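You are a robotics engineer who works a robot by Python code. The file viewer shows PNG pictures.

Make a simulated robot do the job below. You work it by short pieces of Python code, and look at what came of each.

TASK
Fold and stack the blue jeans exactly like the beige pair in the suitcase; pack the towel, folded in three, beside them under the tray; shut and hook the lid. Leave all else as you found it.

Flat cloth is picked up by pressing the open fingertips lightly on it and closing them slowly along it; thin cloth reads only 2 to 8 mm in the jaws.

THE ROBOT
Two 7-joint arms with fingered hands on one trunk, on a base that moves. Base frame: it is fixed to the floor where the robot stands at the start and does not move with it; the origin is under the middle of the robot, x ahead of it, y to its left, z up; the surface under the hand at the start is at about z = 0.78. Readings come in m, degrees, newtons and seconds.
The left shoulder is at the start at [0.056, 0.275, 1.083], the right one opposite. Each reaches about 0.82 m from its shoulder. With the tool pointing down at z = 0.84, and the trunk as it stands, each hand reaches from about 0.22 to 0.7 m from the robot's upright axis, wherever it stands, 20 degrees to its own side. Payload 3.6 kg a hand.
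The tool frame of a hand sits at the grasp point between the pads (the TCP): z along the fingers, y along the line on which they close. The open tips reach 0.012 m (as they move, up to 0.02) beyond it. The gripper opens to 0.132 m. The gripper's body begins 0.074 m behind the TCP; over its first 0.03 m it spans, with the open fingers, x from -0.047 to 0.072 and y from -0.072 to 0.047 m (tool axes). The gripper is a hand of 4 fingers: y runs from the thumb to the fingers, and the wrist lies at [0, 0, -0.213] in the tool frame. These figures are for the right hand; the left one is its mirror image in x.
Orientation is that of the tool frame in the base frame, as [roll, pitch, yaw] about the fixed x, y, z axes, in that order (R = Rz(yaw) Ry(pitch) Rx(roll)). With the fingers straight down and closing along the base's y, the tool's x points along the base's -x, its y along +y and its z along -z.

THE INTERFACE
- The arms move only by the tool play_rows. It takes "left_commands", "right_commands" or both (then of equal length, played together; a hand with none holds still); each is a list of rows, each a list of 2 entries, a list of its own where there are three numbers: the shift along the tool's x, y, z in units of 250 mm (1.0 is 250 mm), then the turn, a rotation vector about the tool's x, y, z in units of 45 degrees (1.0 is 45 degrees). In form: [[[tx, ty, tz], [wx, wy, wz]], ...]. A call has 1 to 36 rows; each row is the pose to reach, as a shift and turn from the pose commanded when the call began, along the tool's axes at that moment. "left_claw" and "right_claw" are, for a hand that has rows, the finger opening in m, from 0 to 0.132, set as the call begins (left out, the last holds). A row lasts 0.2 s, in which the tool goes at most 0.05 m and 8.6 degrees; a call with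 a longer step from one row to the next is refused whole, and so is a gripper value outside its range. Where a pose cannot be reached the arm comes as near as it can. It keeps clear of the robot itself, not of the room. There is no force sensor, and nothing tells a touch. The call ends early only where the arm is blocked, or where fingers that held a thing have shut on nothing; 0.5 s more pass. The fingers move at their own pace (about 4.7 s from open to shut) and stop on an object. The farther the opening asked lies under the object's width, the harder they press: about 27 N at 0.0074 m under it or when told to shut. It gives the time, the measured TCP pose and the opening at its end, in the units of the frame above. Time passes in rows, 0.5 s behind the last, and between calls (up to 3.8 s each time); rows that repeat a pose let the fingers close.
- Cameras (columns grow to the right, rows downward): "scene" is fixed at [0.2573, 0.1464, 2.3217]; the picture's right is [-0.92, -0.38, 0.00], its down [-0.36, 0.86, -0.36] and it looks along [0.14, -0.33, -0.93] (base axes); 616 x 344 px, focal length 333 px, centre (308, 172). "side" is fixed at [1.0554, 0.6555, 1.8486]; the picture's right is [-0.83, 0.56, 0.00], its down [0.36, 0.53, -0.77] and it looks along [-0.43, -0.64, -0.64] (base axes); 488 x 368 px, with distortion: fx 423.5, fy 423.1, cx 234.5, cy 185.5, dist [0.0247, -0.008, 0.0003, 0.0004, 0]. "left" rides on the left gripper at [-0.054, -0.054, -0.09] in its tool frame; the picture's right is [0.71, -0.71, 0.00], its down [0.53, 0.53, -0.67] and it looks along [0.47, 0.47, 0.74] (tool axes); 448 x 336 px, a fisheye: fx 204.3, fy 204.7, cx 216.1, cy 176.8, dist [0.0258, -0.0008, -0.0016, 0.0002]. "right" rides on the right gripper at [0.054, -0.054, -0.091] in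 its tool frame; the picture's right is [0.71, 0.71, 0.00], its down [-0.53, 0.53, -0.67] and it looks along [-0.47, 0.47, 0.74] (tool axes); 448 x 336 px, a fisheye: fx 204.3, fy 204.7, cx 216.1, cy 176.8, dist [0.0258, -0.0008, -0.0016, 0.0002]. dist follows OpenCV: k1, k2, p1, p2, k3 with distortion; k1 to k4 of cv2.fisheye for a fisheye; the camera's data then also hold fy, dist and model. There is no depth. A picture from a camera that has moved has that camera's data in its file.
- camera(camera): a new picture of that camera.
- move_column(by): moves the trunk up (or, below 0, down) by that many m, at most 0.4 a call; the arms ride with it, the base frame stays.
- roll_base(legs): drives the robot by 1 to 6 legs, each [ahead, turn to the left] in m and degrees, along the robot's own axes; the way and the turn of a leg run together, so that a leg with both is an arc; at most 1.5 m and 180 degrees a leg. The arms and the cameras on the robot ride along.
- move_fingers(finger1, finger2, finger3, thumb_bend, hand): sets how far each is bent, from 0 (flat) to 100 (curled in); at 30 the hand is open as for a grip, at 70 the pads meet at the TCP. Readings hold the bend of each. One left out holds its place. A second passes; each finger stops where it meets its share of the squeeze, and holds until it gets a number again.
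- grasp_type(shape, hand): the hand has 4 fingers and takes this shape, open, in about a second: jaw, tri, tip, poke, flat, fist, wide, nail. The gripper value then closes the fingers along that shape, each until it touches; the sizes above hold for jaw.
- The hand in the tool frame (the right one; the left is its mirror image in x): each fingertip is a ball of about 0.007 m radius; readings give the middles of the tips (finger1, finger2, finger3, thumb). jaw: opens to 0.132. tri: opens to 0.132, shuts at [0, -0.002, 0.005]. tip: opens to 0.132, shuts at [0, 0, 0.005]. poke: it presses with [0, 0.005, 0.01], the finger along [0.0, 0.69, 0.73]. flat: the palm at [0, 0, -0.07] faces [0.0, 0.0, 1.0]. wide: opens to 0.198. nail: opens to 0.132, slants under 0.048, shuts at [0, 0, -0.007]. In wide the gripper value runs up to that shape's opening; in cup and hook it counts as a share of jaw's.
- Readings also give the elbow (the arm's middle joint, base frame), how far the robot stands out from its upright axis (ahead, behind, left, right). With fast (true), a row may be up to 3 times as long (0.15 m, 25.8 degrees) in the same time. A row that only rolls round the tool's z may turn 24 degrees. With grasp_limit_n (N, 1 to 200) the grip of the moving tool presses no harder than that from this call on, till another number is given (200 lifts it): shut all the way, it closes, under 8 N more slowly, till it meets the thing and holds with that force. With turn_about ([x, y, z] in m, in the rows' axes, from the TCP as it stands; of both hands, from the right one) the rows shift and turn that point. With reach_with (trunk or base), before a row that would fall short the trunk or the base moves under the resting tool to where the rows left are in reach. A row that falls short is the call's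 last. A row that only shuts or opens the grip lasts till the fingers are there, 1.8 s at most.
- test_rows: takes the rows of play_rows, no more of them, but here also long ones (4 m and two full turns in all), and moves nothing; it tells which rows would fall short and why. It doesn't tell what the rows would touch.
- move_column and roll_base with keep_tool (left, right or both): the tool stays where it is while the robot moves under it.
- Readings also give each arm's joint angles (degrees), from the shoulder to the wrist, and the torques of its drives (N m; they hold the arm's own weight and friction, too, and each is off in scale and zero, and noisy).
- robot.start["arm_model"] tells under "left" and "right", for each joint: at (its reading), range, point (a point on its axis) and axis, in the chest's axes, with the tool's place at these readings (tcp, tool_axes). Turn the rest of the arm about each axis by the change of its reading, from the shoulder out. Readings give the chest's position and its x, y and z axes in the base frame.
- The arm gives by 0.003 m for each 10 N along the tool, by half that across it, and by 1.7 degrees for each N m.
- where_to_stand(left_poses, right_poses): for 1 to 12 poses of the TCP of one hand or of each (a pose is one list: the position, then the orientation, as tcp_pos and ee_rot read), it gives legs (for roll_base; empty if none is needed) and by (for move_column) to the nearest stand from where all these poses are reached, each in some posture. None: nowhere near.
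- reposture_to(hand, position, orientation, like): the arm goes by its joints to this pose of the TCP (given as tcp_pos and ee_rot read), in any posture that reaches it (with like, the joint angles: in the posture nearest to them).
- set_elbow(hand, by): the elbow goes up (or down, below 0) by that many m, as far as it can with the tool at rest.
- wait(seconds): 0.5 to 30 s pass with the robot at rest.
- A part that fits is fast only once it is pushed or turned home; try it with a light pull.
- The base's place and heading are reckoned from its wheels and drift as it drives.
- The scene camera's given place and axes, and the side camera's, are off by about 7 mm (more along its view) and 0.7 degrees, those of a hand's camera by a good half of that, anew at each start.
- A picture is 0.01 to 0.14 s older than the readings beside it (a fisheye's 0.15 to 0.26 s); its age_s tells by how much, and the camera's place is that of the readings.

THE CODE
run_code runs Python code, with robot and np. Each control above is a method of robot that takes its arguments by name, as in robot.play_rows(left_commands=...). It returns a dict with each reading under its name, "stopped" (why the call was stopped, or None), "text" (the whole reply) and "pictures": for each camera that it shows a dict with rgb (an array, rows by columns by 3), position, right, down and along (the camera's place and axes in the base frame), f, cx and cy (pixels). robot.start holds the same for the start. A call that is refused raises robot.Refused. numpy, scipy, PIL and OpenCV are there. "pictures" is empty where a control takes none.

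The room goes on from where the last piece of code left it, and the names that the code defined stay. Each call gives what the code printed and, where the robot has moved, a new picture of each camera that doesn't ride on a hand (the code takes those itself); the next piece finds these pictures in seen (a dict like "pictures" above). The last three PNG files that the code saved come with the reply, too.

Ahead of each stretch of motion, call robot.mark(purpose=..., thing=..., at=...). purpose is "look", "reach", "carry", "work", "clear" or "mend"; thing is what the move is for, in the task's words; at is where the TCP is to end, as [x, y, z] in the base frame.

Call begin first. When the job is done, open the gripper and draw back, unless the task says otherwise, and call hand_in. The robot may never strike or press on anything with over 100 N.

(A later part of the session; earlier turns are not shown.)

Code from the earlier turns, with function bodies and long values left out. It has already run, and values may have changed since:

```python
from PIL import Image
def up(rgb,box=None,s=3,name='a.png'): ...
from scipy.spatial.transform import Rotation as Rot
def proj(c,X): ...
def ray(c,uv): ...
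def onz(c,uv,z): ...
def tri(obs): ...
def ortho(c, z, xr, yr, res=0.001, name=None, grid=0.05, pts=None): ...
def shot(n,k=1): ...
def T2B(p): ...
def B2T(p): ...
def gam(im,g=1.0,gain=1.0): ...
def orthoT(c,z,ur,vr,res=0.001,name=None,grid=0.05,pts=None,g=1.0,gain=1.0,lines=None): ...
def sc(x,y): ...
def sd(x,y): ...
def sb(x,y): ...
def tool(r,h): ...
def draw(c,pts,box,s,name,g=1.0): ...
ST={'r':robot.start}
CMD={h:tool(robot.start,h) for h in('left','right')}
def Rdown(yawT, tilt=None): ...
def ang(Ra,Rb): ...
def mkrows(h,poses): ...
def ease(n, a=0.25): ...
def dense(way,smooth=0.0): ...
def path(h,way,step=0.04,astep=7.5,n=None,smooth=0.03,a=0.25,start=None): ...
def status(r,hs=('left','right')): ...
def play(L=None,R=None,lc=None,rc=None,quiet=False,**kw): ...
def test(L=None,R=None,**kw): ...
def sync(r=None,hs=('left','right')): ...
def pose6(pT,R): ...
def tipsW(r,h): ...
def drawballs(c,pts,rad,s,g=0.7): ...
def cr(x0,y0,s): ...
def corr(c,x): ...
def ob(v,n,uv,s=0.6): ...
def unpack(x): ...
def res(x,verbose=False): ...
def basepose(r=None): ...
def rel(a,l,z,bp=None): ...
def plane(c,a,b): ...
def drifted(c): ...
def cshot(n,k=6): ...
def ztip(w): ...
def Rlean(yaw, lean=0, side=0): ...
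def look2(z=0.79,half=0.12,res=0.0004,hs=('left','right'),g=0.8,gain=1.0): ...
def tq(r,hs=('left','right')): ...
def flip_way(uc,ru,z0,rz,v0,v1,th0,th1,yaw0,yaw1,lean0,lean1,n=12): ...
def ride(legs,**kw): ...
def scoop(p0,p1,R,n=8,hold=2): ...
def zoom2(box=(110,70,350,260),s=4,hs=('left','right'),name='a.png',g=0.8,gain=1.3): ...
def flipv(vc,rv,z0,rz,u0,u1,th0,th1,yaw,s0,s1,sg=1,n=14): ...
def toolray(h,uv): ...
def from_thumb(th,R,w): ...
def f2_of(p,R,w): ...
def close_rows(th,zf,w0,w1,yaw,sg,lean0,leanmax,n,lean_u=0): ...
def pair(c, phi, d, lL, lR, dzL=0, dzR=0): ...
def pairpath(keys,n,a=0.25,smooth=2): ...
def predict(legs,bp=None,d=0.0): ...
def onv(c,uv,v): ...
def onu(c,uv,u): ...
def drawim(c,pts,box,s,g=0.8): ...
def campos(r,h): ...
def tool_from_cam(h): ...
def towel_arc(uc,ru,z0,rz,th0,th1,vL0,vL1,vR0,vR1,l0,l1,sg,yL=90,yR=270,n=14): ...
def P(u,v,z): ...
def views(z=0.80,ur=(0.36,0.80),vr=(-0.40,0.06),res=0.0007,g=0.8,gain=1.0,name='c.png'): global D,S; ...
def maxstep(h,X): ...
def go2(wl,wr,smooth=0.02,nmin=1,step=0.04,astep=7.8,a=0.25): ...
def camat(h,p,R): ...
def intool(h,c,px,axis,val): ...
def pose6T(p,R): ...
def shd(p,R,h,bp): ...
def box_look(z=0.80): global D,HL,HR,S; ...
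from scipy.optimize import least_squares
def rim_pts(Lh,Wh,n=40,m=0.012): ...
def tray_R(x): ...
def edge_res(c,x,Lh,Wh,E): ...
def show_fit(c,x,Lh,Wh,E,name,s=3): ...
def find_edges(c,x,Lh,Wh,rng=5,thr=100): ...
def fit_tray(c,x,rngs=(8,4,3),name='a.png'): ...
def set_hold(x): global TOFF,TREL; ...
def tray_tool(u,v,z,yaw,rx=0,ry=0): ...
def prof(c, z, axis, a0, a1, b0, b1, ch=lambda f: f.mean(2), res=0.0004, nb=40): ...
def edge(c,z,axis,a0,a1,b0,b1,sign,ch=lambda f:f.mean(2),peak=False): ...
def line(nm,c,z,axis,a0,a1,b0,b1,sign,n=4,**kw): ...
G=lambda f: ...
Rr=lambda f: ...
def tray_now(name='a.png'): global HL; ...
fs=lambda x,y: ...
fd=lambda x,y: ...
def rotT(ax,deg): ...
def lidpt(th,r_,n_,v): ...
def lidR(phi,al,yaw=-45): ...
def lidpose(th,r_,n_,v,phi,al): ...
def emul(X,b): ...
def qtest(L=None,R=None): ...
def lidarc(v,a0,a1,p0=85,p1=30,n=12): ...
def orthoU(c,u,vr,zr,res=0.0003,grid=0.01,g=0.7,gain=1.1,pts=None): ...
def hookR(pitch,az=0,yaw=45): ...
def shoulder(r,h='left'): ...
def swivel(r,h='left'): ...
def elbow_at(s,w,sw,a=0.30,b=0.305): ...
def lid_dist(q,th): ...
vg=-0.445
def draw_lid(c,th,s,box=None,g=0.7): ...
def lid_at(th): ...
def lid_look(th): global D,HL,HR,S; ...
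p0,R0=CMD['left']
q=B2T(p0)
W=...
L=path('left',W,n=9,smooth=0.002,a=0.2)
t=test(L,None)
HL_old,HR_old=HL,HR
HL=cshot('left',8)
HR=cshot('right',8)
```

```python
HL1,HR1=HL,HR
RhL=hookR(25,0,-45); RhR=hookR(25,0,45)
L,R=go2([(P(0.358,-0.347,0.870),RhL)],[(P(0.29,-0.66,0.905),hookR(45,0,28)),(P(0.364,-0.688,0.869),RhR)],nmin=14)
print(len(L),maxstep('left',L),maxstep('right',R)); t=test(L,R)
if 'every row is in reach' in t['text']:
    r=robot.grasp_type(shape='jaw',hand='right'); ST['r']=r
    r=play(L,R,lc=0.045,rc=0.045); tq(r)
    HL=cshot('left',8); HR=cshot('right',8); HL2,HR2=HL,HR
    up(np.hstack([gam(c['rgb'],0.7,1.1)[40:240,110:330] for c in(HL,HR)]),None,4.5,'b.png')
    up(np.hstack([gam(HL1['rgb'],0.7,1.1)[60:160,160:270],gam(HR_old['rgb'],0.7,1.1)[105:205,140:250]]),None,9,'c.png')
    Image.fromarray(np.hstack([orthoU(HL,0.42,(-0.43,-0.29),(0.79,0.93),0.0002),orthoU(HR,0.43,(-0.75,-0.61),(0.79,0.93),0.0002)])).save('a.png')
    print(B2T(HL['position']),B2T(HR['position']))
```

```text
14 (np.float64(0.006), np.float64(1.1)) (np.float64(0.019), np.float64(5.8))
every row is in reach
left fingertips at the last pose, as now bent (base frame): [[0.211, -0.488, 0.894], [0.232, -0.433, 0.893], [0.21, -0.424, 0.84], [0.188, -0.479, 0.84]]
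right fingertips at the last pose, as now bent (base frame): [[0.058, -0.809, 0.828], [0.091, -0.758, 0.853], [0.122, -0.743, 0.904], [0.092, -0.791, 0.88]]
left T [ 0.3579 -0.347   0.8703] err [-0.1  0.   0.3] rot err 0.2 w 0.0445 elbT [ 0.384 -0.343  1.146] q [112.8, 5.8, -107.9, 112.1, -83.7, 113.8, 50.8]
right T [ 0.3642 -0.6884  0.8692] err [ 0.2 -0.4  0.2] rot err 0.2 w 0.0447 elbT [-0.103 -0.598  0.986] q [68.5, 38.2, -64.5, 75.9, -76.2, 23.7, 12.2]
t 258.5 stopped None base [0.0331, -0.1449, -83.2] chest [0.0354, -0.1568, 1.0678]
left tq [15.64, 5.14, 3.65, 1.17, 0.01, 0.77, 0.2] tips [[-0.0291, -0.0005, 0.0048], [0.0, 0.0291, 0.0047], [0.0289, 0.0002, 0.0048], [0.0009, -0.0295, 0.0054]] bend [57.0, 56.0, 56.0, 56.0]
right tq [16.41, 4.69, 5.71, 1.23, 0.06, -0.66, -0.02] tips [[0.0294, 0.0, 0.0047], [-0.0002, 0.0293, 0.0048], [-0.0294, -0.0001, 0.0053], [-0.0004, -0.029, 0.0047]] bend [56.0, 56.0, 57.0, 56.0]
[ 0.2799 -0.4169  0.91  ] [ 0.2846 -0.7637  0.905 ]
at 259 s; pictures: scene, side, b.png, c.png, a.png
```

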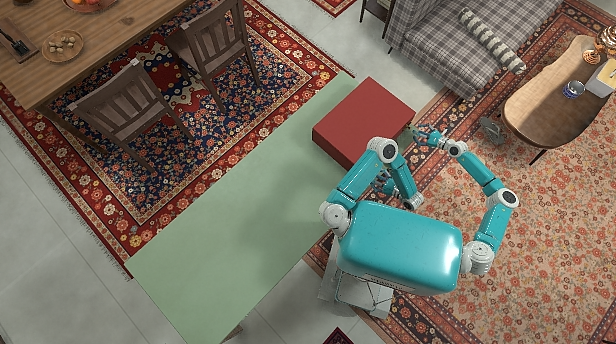

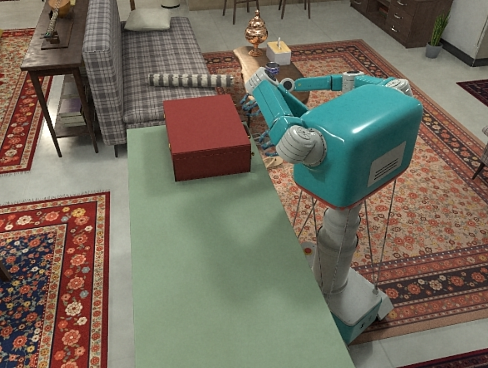

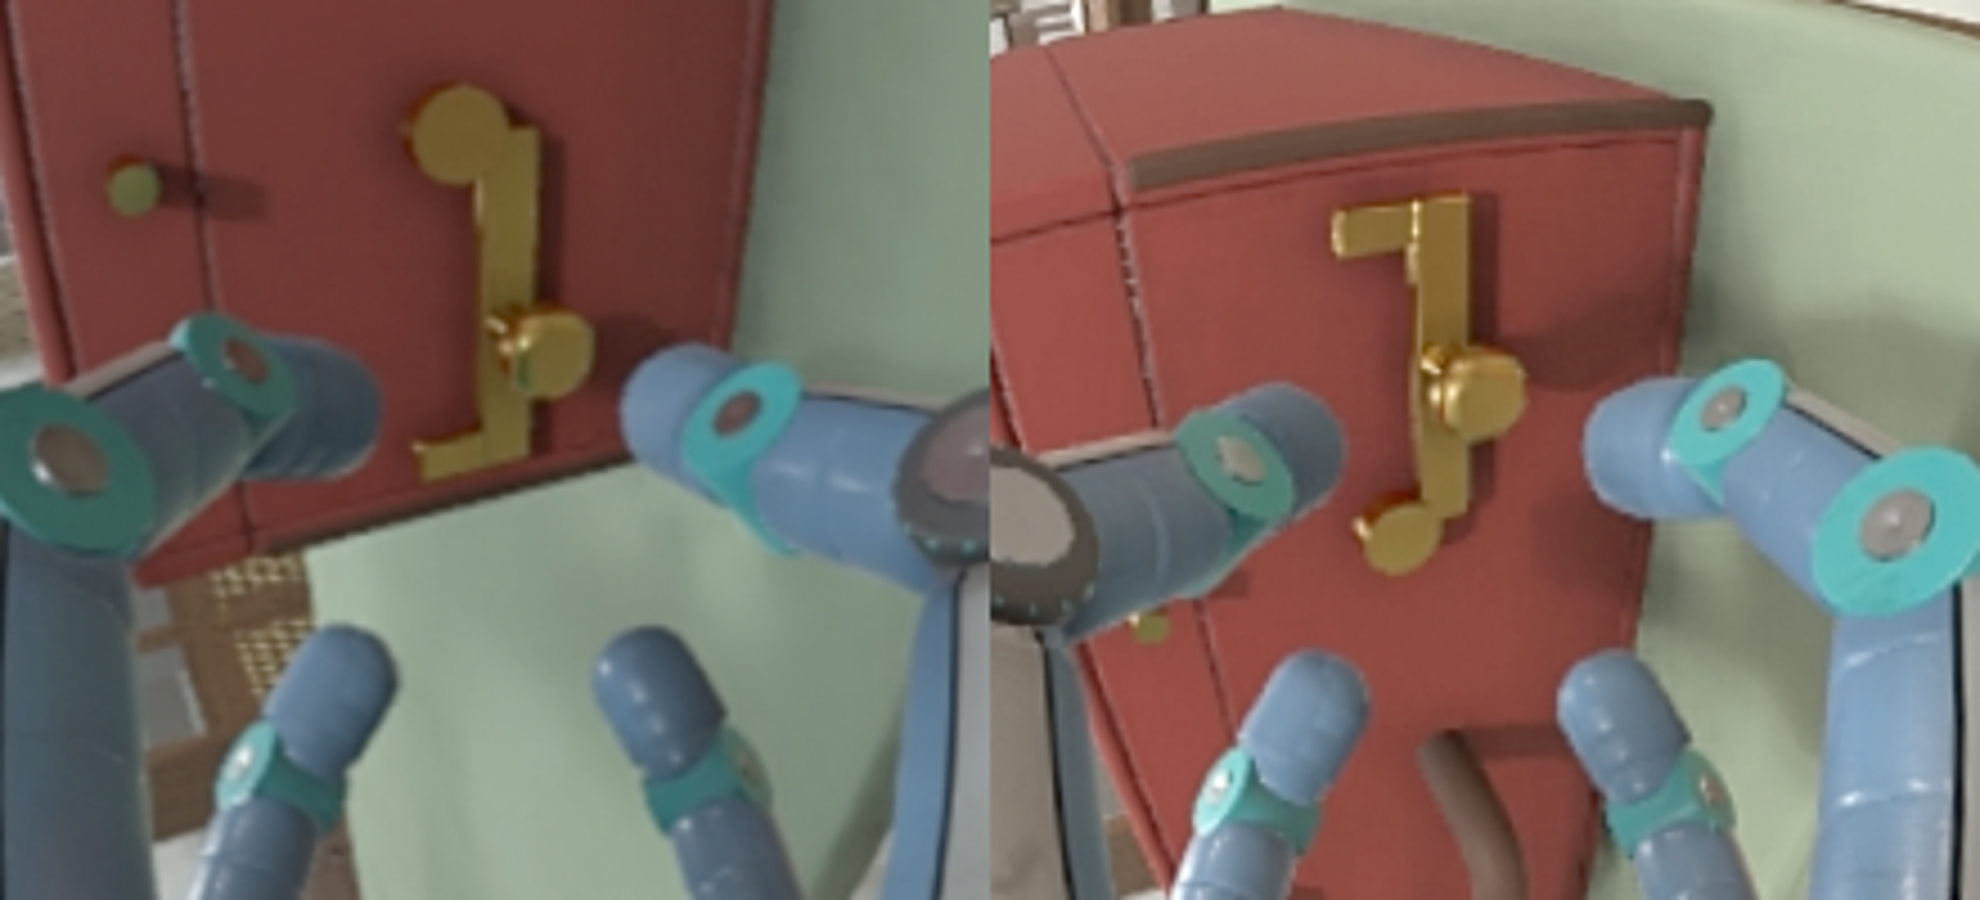

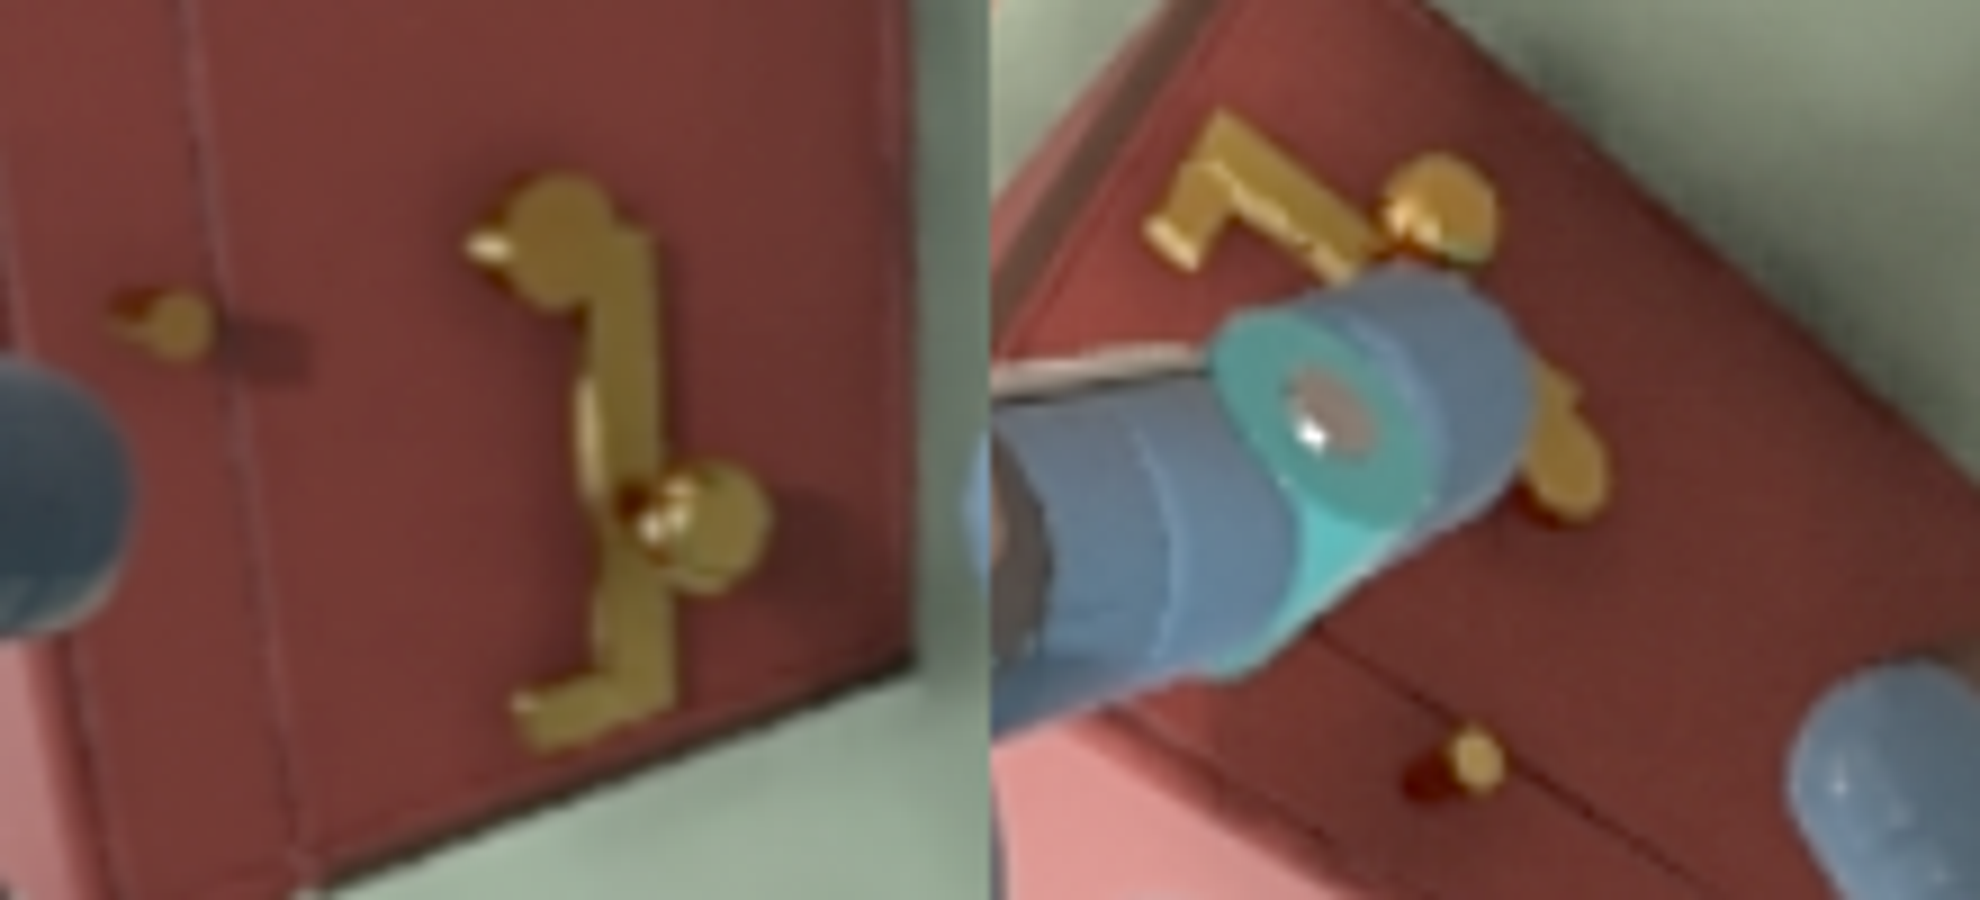

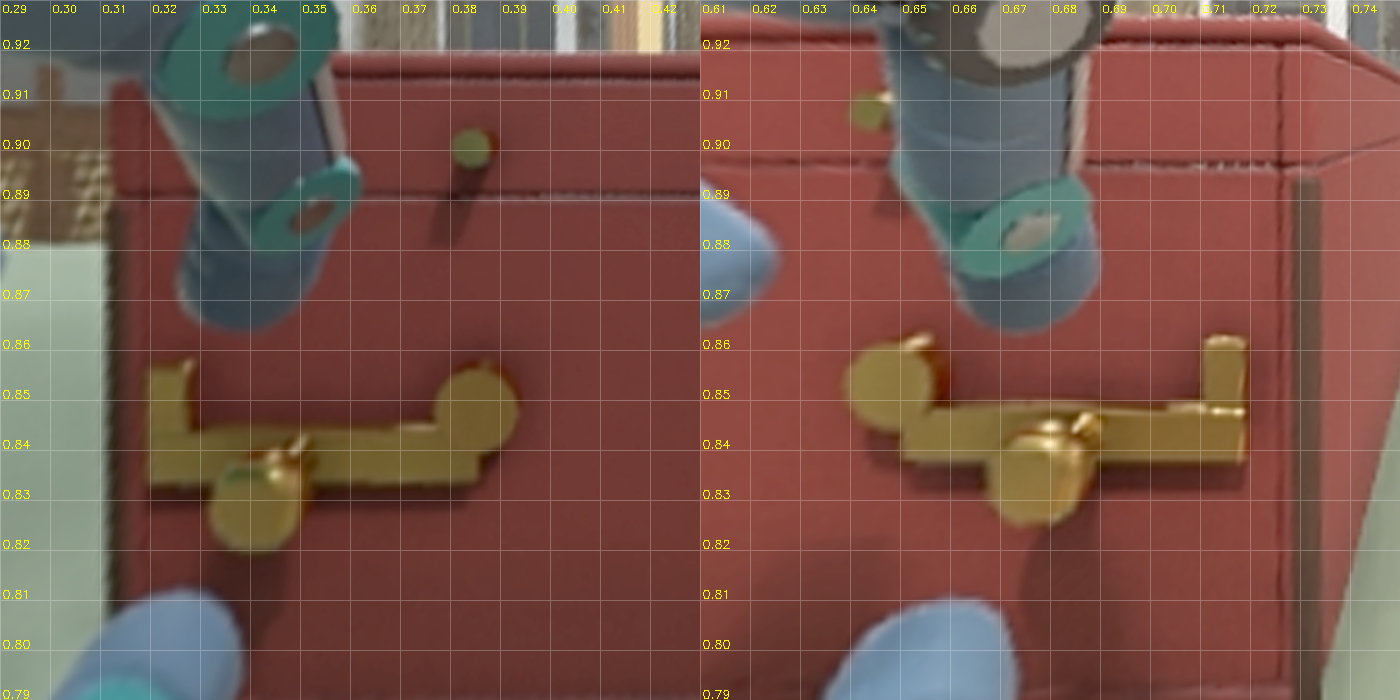

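```python
f1=lambda x,y:(160+x/9-0.5,60+y/9-0.5); f2=lambda x,y:(110+x/4.5-0.5,40+y/4.5-0.5); f3=lambda x,y:f2(x-990,y)
HK={}
for nm,a,b in [('pivot',(560,241),(462,134)),('knob',(722,527),(558,354)),('elbow',(678,703),(529,455)),('beak',(537,755),(424,481)),('pin',(180,325),(134,188)),('heel',(653,231),(538,127))]:
    X,e=tri([(HL1,f1(*a)),(HL2,f2(*b))]); HK[nm]=B2T(X); print(nm,HK[nm].round(4),np.round(e,4),(HK[nm]-HK['pivot']).round(4))
obs={'pivot':(1400,538),'knob':(1490,394),'elbow':(1469,196),'beak':(1338,212),'pin':(1150,627),'heel':(1466,513)}
def fr(x):
    out=[]
    for nm,px in obs.items():
        d=(HK[nm]-HK['pivot'])*[1,-1,1]; d=Rot.from_euler('xz',x[3:5],degrees=True).as_matrix()@d
        out+=list(proj(HR2,T2B(x[:3]+d))-np.array(f3(*px)))
    return np.r_[out,x[4]*0.5]
s=least_squares(fr,[0.42,-0.65,0.854,0,0]); print(s.x.round(4),s.fun.round(1)); PR=s.x
print('right knob top',PR[:3]+Rot.from_euler('xz',PR[3:5],degrees=True).as_matrix()@((HK['knob']-HK['pivot'])*[1,-1,1]))
# stem foot on the arm, left
print('stem foot',B2T(onu(HL2,f2(508,322),HK['elbow'][0])) if True else '')
for nm,c in(('HR1',HR1),('HR2',HR2)): print(nm,proj(c,T2B(PR[:3]+(HK['elbow']-HK['pivot'])*[1,-1,1])))
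up(gam(HR1['rgb'],0.7,1.1),(70,125,130,170),14,'a.png')
Hs=HR_old; print(B2T(HR_old['position']))
```

```text
pivot [ 0.4168 -0.387   0.8493] [0.0009 0.0009] [0. 0. 0.]
knob [ 0.3999 -0.3531  0.8401] [0.0009 0.0009] [-0.0169  0.0339 -0.0092]
elbow [ 0.4131 -0.3253  0.8374] [0.0007 0.0007] [-0.0037  0.0617 -0.0119]
beak [ 0.4168 -0.3229  0.8578] [0.0009 0.0009] [-0.      0.0641  0.0085]
pin [ 0.4109 -0.3875  0.9011] [0.0008 0.0008] [-0.0059 -0.0004  0.0517]
heel [ 0.4166 -0.3868  0.8358] [0.0004 0.0004] [-0.0002  0.0002 -0.0136]
[ 0.4178 -0.6594  0.8566  0.1757  1.4987] [ 1.3 -1.6 -0.4  0.8 -0.3  2.4 -0.4 -1.8 -1.   0.   1.   0.1  0.7]
right knob top [ 0.4018 -0.6937  0.8473]
stem foot [ 0.5138 -0.1771  0.8421]
HR1 [ 91.4403 137.2279]
HR2 [216.3263  86.0744]
[ 0.2506 -0.7439  1.0168]
at 259 s; pictures: a.png
```

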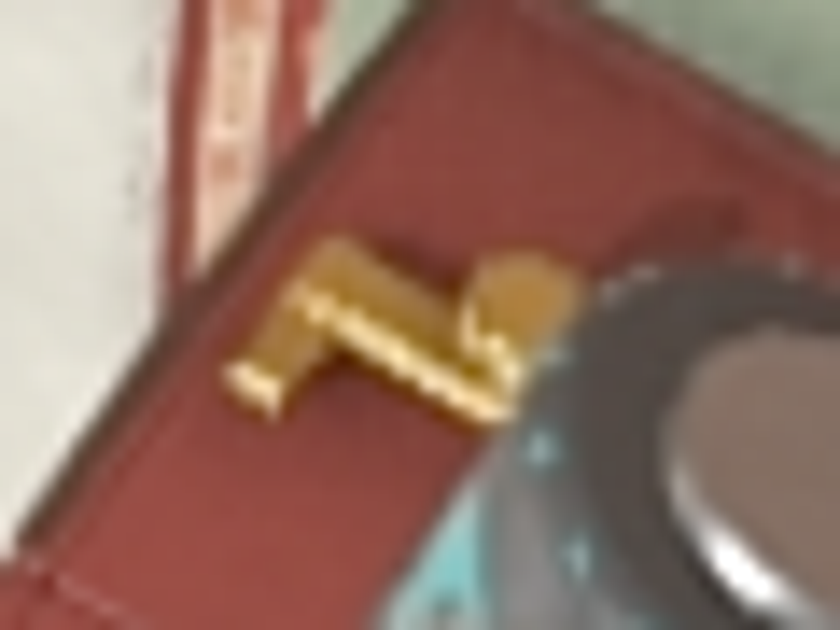

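```python
RhL=hookR(24,0,-45); RhR=hookR(13,4,45)
def cage(q,R): return (T2B(q)-R[:,2]*0.005,R)
kL=np.array([0.4030,-0.351,0.8405]); kR=np.array([0.4065,-0.6925,0.848])
L,R=go2([cage(kL+[-0.022,0,0.006],RhL),cage(kL,RhL)],[cage(kR+[-0.022,0,0.003],RhR),cage(kR,RhR)],nmin=7,smooth=0.01)
t=test(L,R)
def hook_look():
    global HL,HR
    HL=cshot('left',8); HR=cshot('right',8)
    up(np.hstack([gam(c['rgb'],0.7,1.1)[40:260,100:330] for c in(HL,HR)]),None,4.3,'b.png')
    tl=[B2T(x) for x in tipsW(ST['r'],'left')]; tr_=[B2T(x) for x in tipsW(ST['r'],'right')]
    Image.fromarray(np.hstack([orthoU(HL,0.416,(-0.43,-0.29),(0.79,0.93),0.0002),orthoU(HR,0.418,(-0.75,-0.61),(0.79,0.93),0.0002)])).save('a.png')
    Image.fromarray(np.hstack([orthoU(HL,0.400,(-0.43,-0.29),(0.79,0.93),0.0002,pts=tl),orthoU(HR,0.402,(-0.75,-0.61),(0.79,0.93),0.0002,pts=tr_)])).save('c.png')
    print(np.round(tl,4),np.round(tr_,4),B2T(HL['position']),B2T(HR['position']))
if 'every row is in reach' in t['text']:
    r=play(L,R,lc=0.034,rc=0.034); tq(r); hook_look(); HL3,HR3=HL,HR
```

```text
every row is in reach
left fingertips at the last pose, as now bent (base frame): [[0.247, -0.496, 0.859], [0.262, -0.458, 0.859], [0.246, -0.452, 0.821], [0.231, -0.49, 0.821]]
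right fingertips at the last pose, as now bent (base frame): [[0.114, -0.811, 0.828], [0.127, -0.772, 0.828], [0.135, -0.775, 0.868], [0.123, -0.814, 0.868]]
left T [ 0.3986 -0.351   0.8428] err [ 0.2 -0.   0.3] rot err 0.3 w 0.0325 elbT [ 0.387 -0.342  1.149] q [113.7, 6.4, -117.6, 112.5, -87.2, 105.6, 49.6]
right T [ 0.4024 -0.6928  0.8495] err [0.8 0.  0.4] rot err 0.2 w 0.0339 elbT [-0.052 -0.557  0.917] q [58.9, 21.8, -44.0, 56.6, -61.1, 32.8, -26.1]
t 260.4 stopped None base [0.0331, -0.1449, -83.2] chest [0.0357, -0.1567, 1.068]
left tq [15.74, 4.26, 3.21, 0.66, -0.02, 0.85, 0.21] tips [[-0.0226, 0.0002, 0.0041], [0.0005, 0.024, 0.0047], [0.0248, 0.0006, 0.0052], [0.0001, -0.0248, 0.0062]] bend [60.0, 60.0, 60.0, 60.0]
right tq [15.54, 2.89, 3.86, 3.13, 0.2, -0.37, 0.04] tips [[0.0235, 0.0003, 0.0051], [0.0001, 0.0241, 0.0071], [-0.0232, -0.0003, 0.0053], [-0.0006, -0.0235, 0.0051]] bend [60.0, 59.0, 60.0, 59.0]
[[ 0.4089 -0.3668  0.8559]
 [ 0.4096 -0.3337  0.856 ]
 [ 0.3964 -0.3332  0.825 ]
 [ 0.3971 -0.3686  0.8243]] [[ 0.4048 -0.7091  0.832 ]
 [ 0.4043 -0.6757  0.8312]
 [ 0.4102 -0.676   0.8645]
 [ 0.4124 -0.7083  0.865 ]] [ 0.32   -0.4211  0.8815] [ 0.3226 -0.7738  0.8686]
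at 260 s; pictures: scene, side, b.png, a.png, c.png
```

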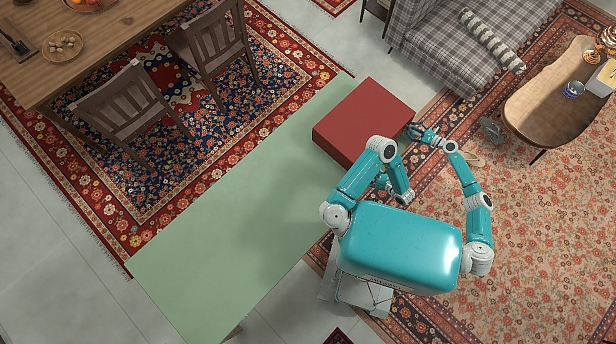

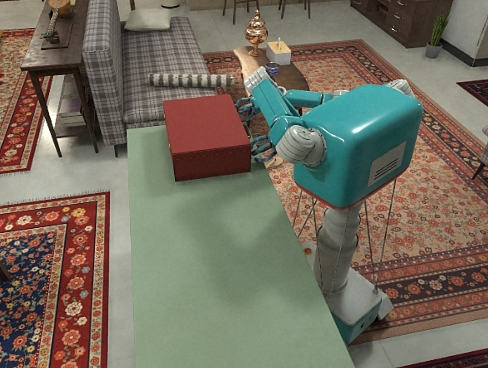

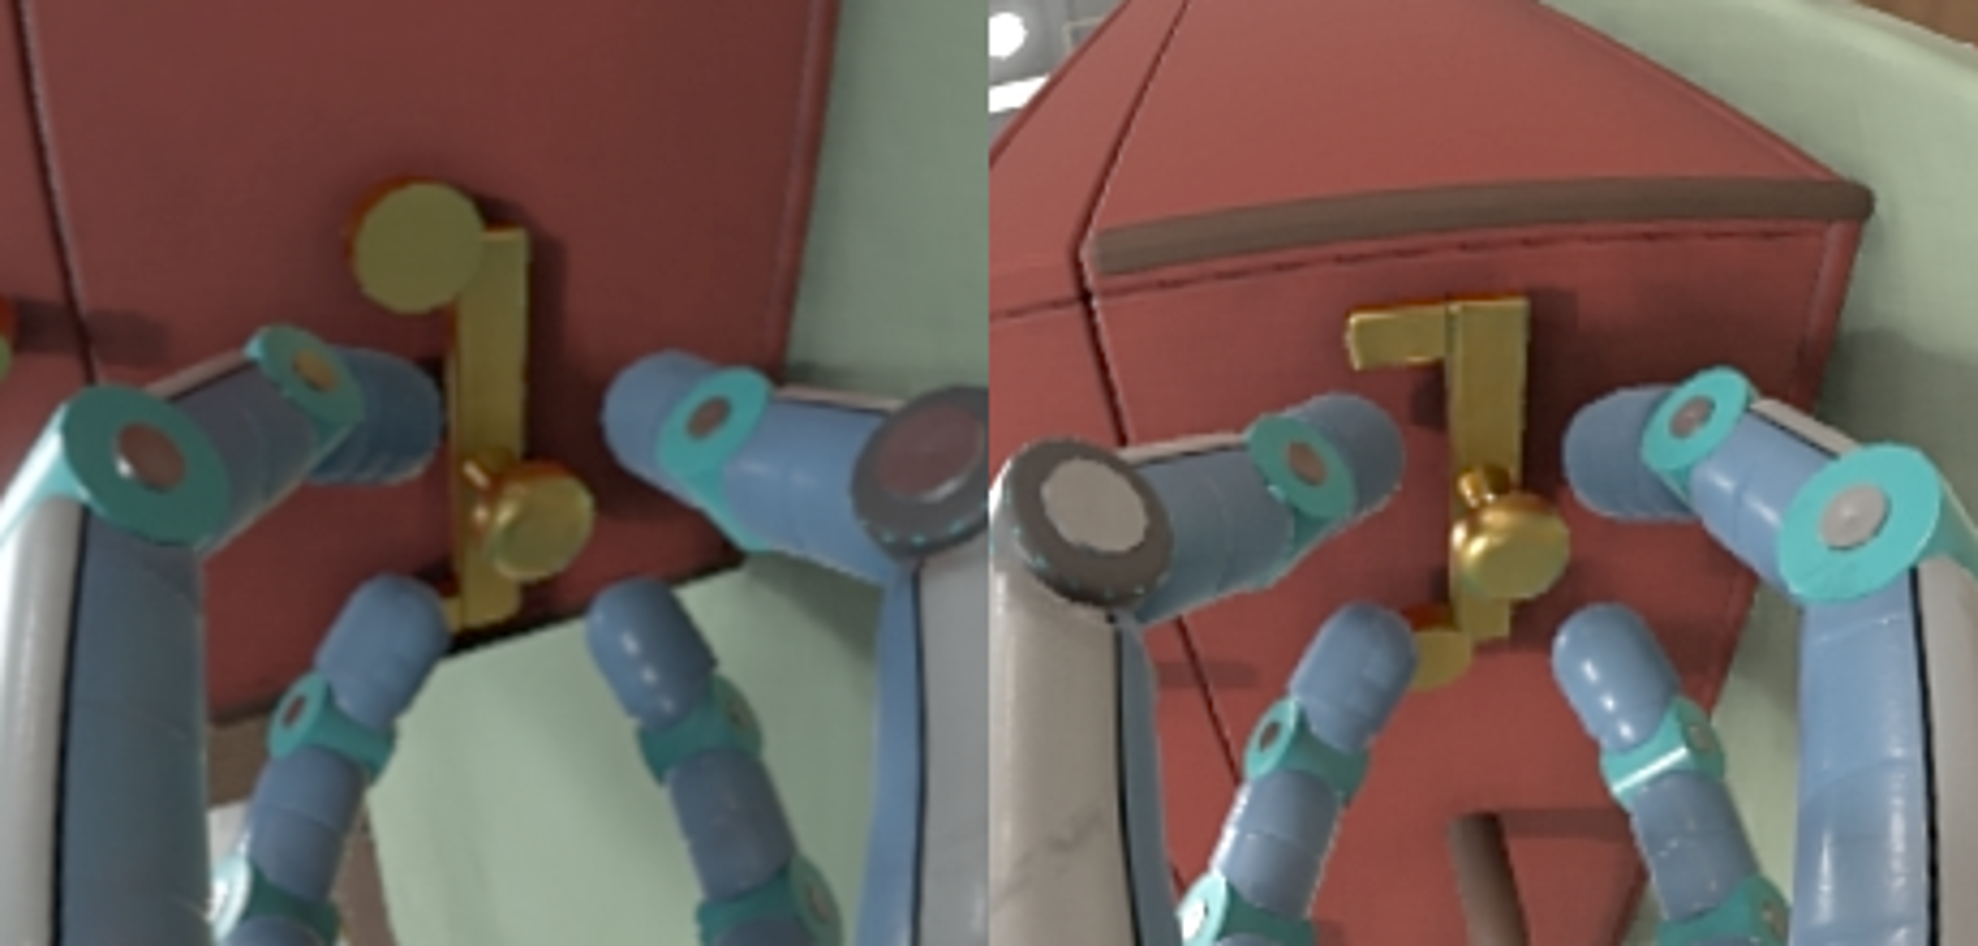

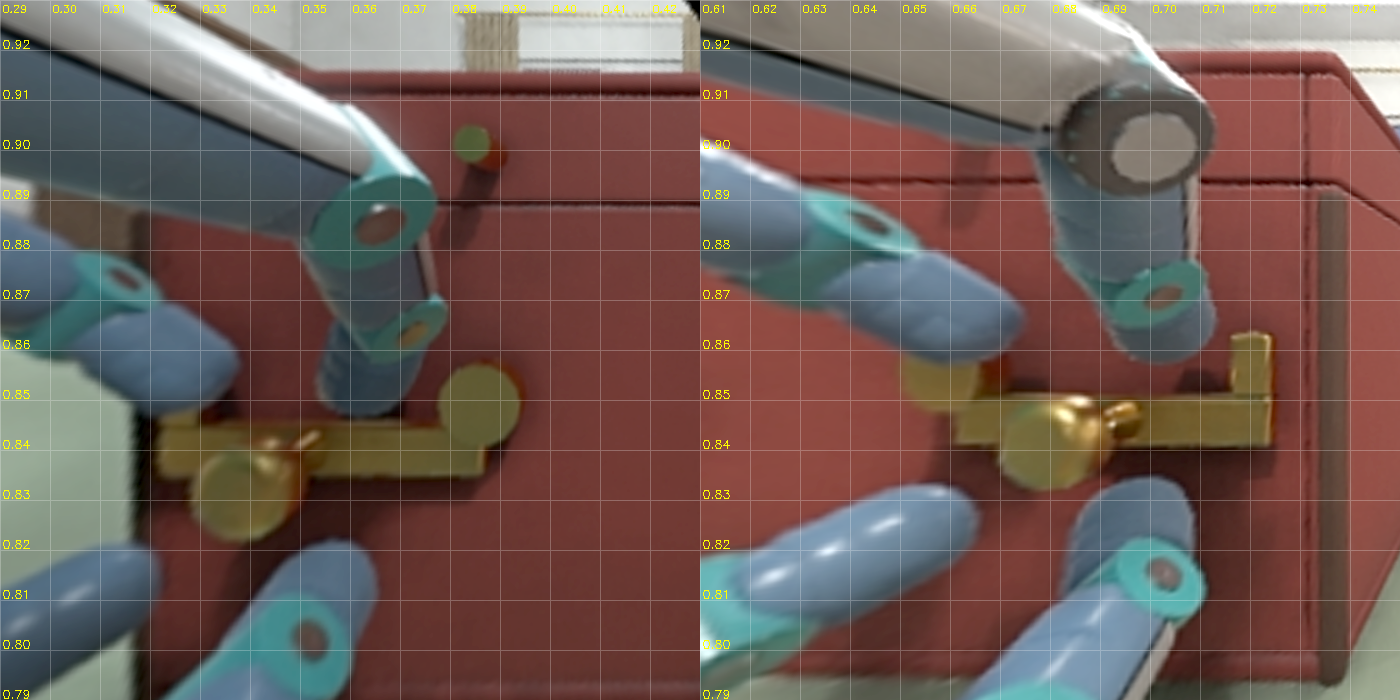

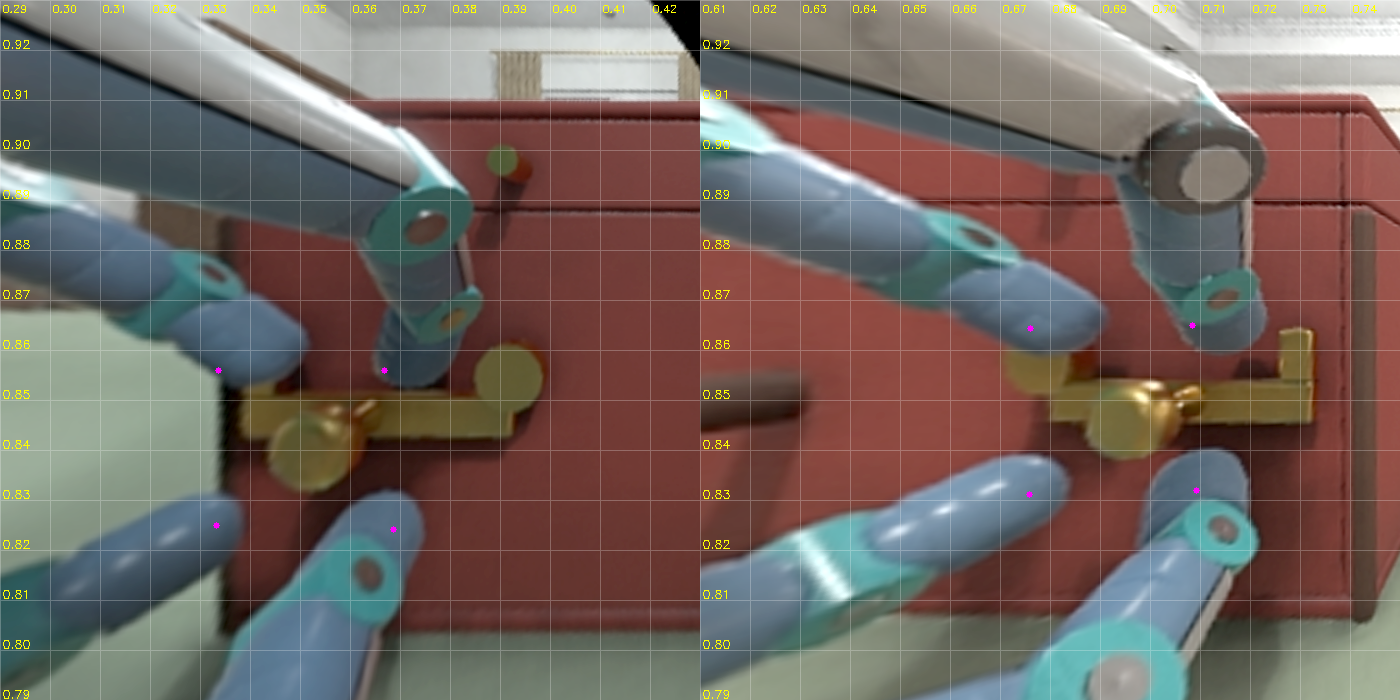

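```python
print(CMD)
print(ST['r']['text'])
hook_look()
```

```text
{'left': (array([ 0.2421, -0.4726,  0.8425]), array([[-0.0084,  0.5267,  0.85  ],
       [ 0.7633,  0.5525, -0.3348],
       [-0.646 ,  0.646 , -0.4067]])), 'right': (array([ 0.1198, -0.7918,  0.8491]), array([[-0.3643,  0.0609,  0.9293],
       [-0.6265,  0.7222, -0.293 ],
       [-0.689 , -0.689 , -0.225 ]]))}
time_s: 260.4
left_tcp_pos: [0.2422, -0.4727, 0.8428]
left_ee_rot: [122.2, 40.5, 90.6]
left_width: 0.0325
left_shape: jaw
left_bend: [60.0, 60.0, 60.0, 60.0]
left_fingertips: [[-0.0226, 0.0002, 0.0041], [0.0005, 0.024, 0.0047], [0.0248, 0.0006, 0.0052], [0.0001, -0.0248, 0.0062]]
left_joint angles: [113.7, 6.4, -117.6, 112.5, -87.2, 105.6, 49.6]
left_joint torques: [15.74, 4.26, 3.21, 0.66, -0.02, 0.85, 0.21]
left_elbow: [0.235, -0.46, 1.1491]
right_tcp_pos: [0.1205, -0.7921, 0.8495]
right_ee_rot: [-108.1, 43.4, -120.1]
right_width: 0.0339
right_shape: jaw
right_bend: [60.0, 59.0, 60.0, 59.0]
right_fingertips: [[0.0235, 0.0003, 0.0051], [0.0001, 0.0241, 0.0071], [-0.0232, -0.0003, 0.0053], [-0.0006, -0.0235, 0.0051]]
right_joint angles: [58.9, 21.8, -44.0, 56.6, -61.1, 32.8, -26.1]
right_joint torques: [15.54, 2.89, 3.86, 3.13, 0.2, -0.37, 0.04]
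right_elbow: [-0.252, -0.4989, 0.9171]
left joints allow a turn about the tool's z of: [220.0, 0.0]
right joints allow a turn about the tool's z of: [260.0, -150.0]
trunk travel left (down, up): [-0.34, 0.336]
robot x, y, heading: [0.0331, -0.1449, -83.2]
stands out: [0.71, 0.26, 0.35, 0.4]
chest position: [0.0357, -0.1567, 1.068]
chest axes: [[0.1195, -0.9904, -0.0692], [0.9928, 0.1198, -0.0001], [0.0084, -0.0687, 0.9976]]
[[ 0.4089 -0.3668  0.8559]
 [ 0.4096 -0.3337  0.856 ]
 [ 0.3964 -0.3332  0.825 ]
 [ 0.3971 -0.3686  0.8243]] [[ 0.4048 -0.7091  0.832 ]
 [ 0.4043 -0.6757  0.8312]
 [ 0.4102 -0.676   0.8645]
 [ 0.4124 -0.7083  0.865 ]] [ 0.32   -0.4211  0.8815] [ 0.3226 -0.7738  0.8686]
at 260 s; pictures: b.png, a.png, c.png
```

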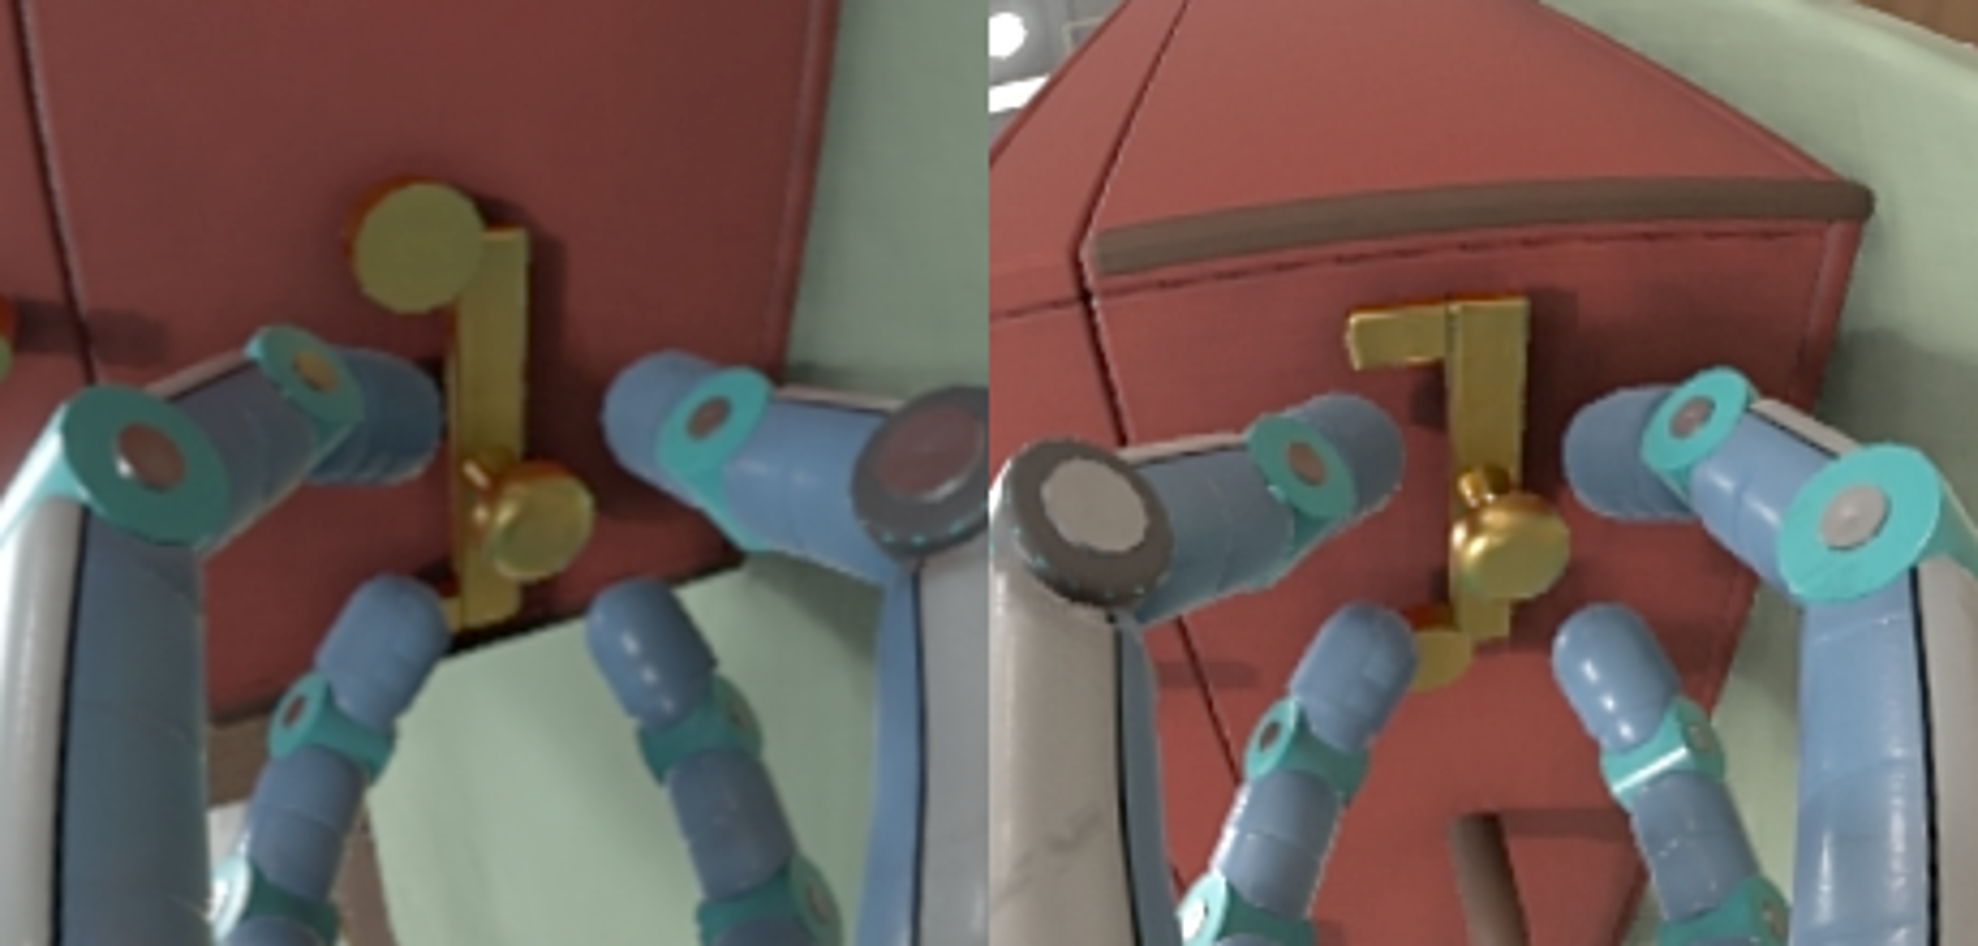

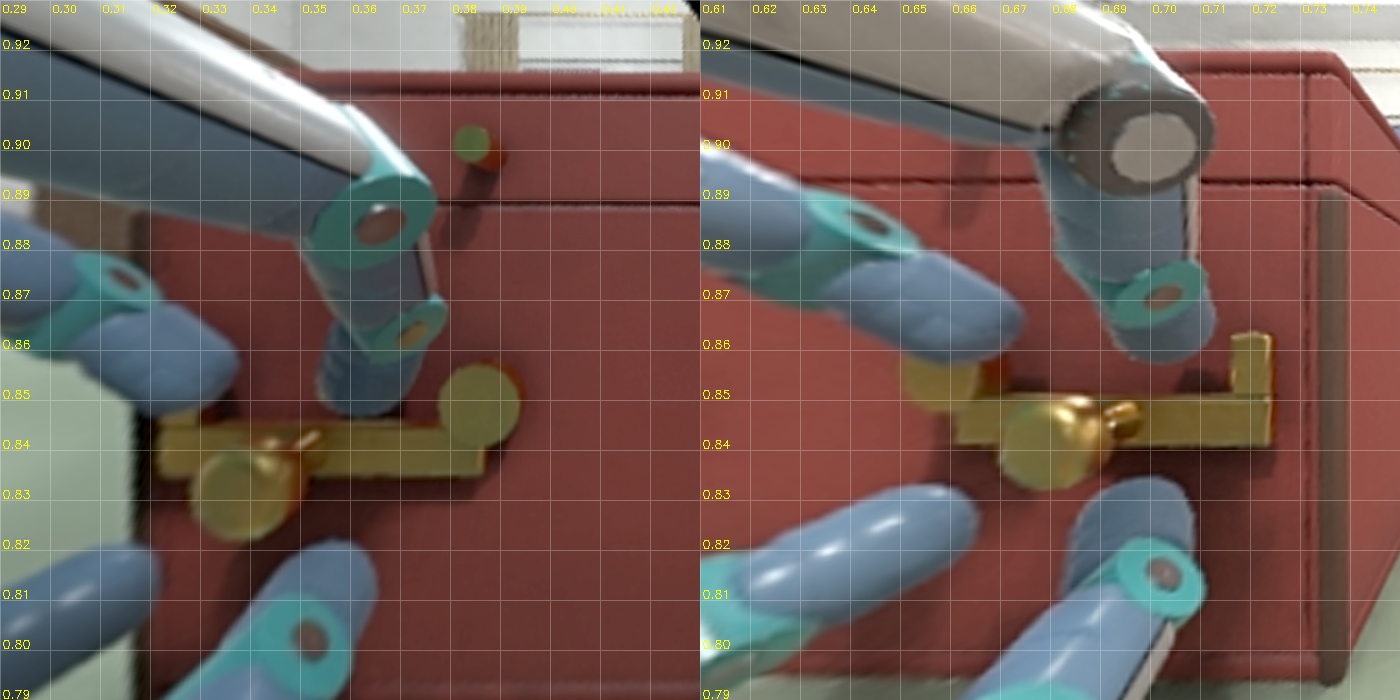

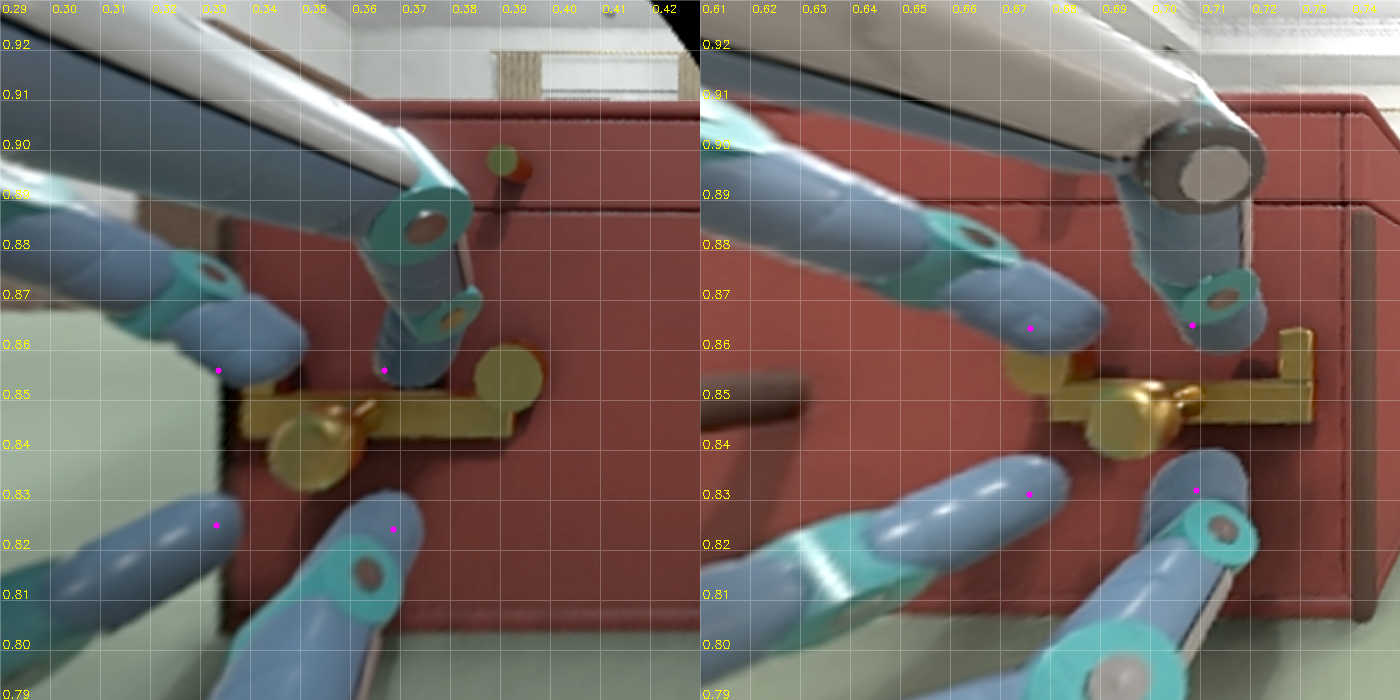

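```python
def sstep(x): x=np.clip(x,0,1); return x*x*(3-2*x)
def knobv(piv,sg,th):
    t=np.radians(th); return piv[0]+sg*(0.0345*np.cos(t)+0.009*np.sin(t)), piv[1]+0.0345*np.sin(t)-0.009*np.cos(t)
pivL=(-0.386,0.8475); pivR=(-0.659,0.8545)
def arcs(pL_end=24,pR_end=13,n=13,thE=95.5,uLe=None):
    L=[];R=[]
    # 3 rows: settle in while the fingers close
    for f in (0.4,0.8,1.0):
        v,z=knobv(pivL,1,3); L.append(cage(np.array(kL)*(1-f)+f*np.array([0.4035,v,z]),RhL))
        v,z=knobv(pivR,-1,3); R.append(cage(np.array(kR)*(1-f)+f*np.array([0.4075,v,z]),RhR))
    for f in ease(n,0.25):
        th=3+(thE-3)*f; s=sstep((th-35)/45)
        pl=24+(pL_end-24)*sstep(th/80); pr=13+(pR_end-13)*sstep(th/80)
        ue=uLe or (0.4052-0.012*np.sin(np.radians(pL_end)))
        v,z=knobv(pivL,1,th); L.append(cage(np.array([0.4035+(ue-0.4035)*s,v,z-0.001*s]),hookR(pl,0,-45)))
        v,z=knobv(pivR,-1,th); R.append(cage(np.array([0.4075-0.001*s,v,z-0.001*s]),hookR(pr,4,45)))
    return L,R
for pe in (24,20,16,12):
    L,R=arcs(pe,10)
    print(pe,maxstep('left',L),maxstep('right',R)); print(qtest(L,R)); print()
```

```text
24 (np.float64(0.005), np.float64(0.0)) (np.float64(0.005), np.float64(0.5))
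every row is in reach

20 (np.float64(0.005), np.float64(0.6)) (np.float64(0.005), np.float64(0.5))
every row is in reach

16 (np.float64(0.005), np.float64(1.2)) (np.float64(0.005), np.float64(0.5))
left hand would fall short: row 13, 14, 15, 16 (row 13: the arm would meet the robot's body; short by 0.006 m and 1.0 degrees; the last pose is in reach with the trunk moved by -0.1 m; with reach_with the robot looks for a place from which the rows are in reach)

12 (np.float64(0.005), np.float64(1.8)) (np.float64(0.005), np.float64(0.5))
left hand would fall short: row 10, 11, 12, 13, 14, 15, 16 (row 10: the arm would meet the robot's body; short by 0.003 m and 1.0 degrees; the last pose is in reach with the trunk moved by -0.15 m; with reach_with the robot looks for a place from which the rows are in reach)
at 260 s; pictures: scene, side
```

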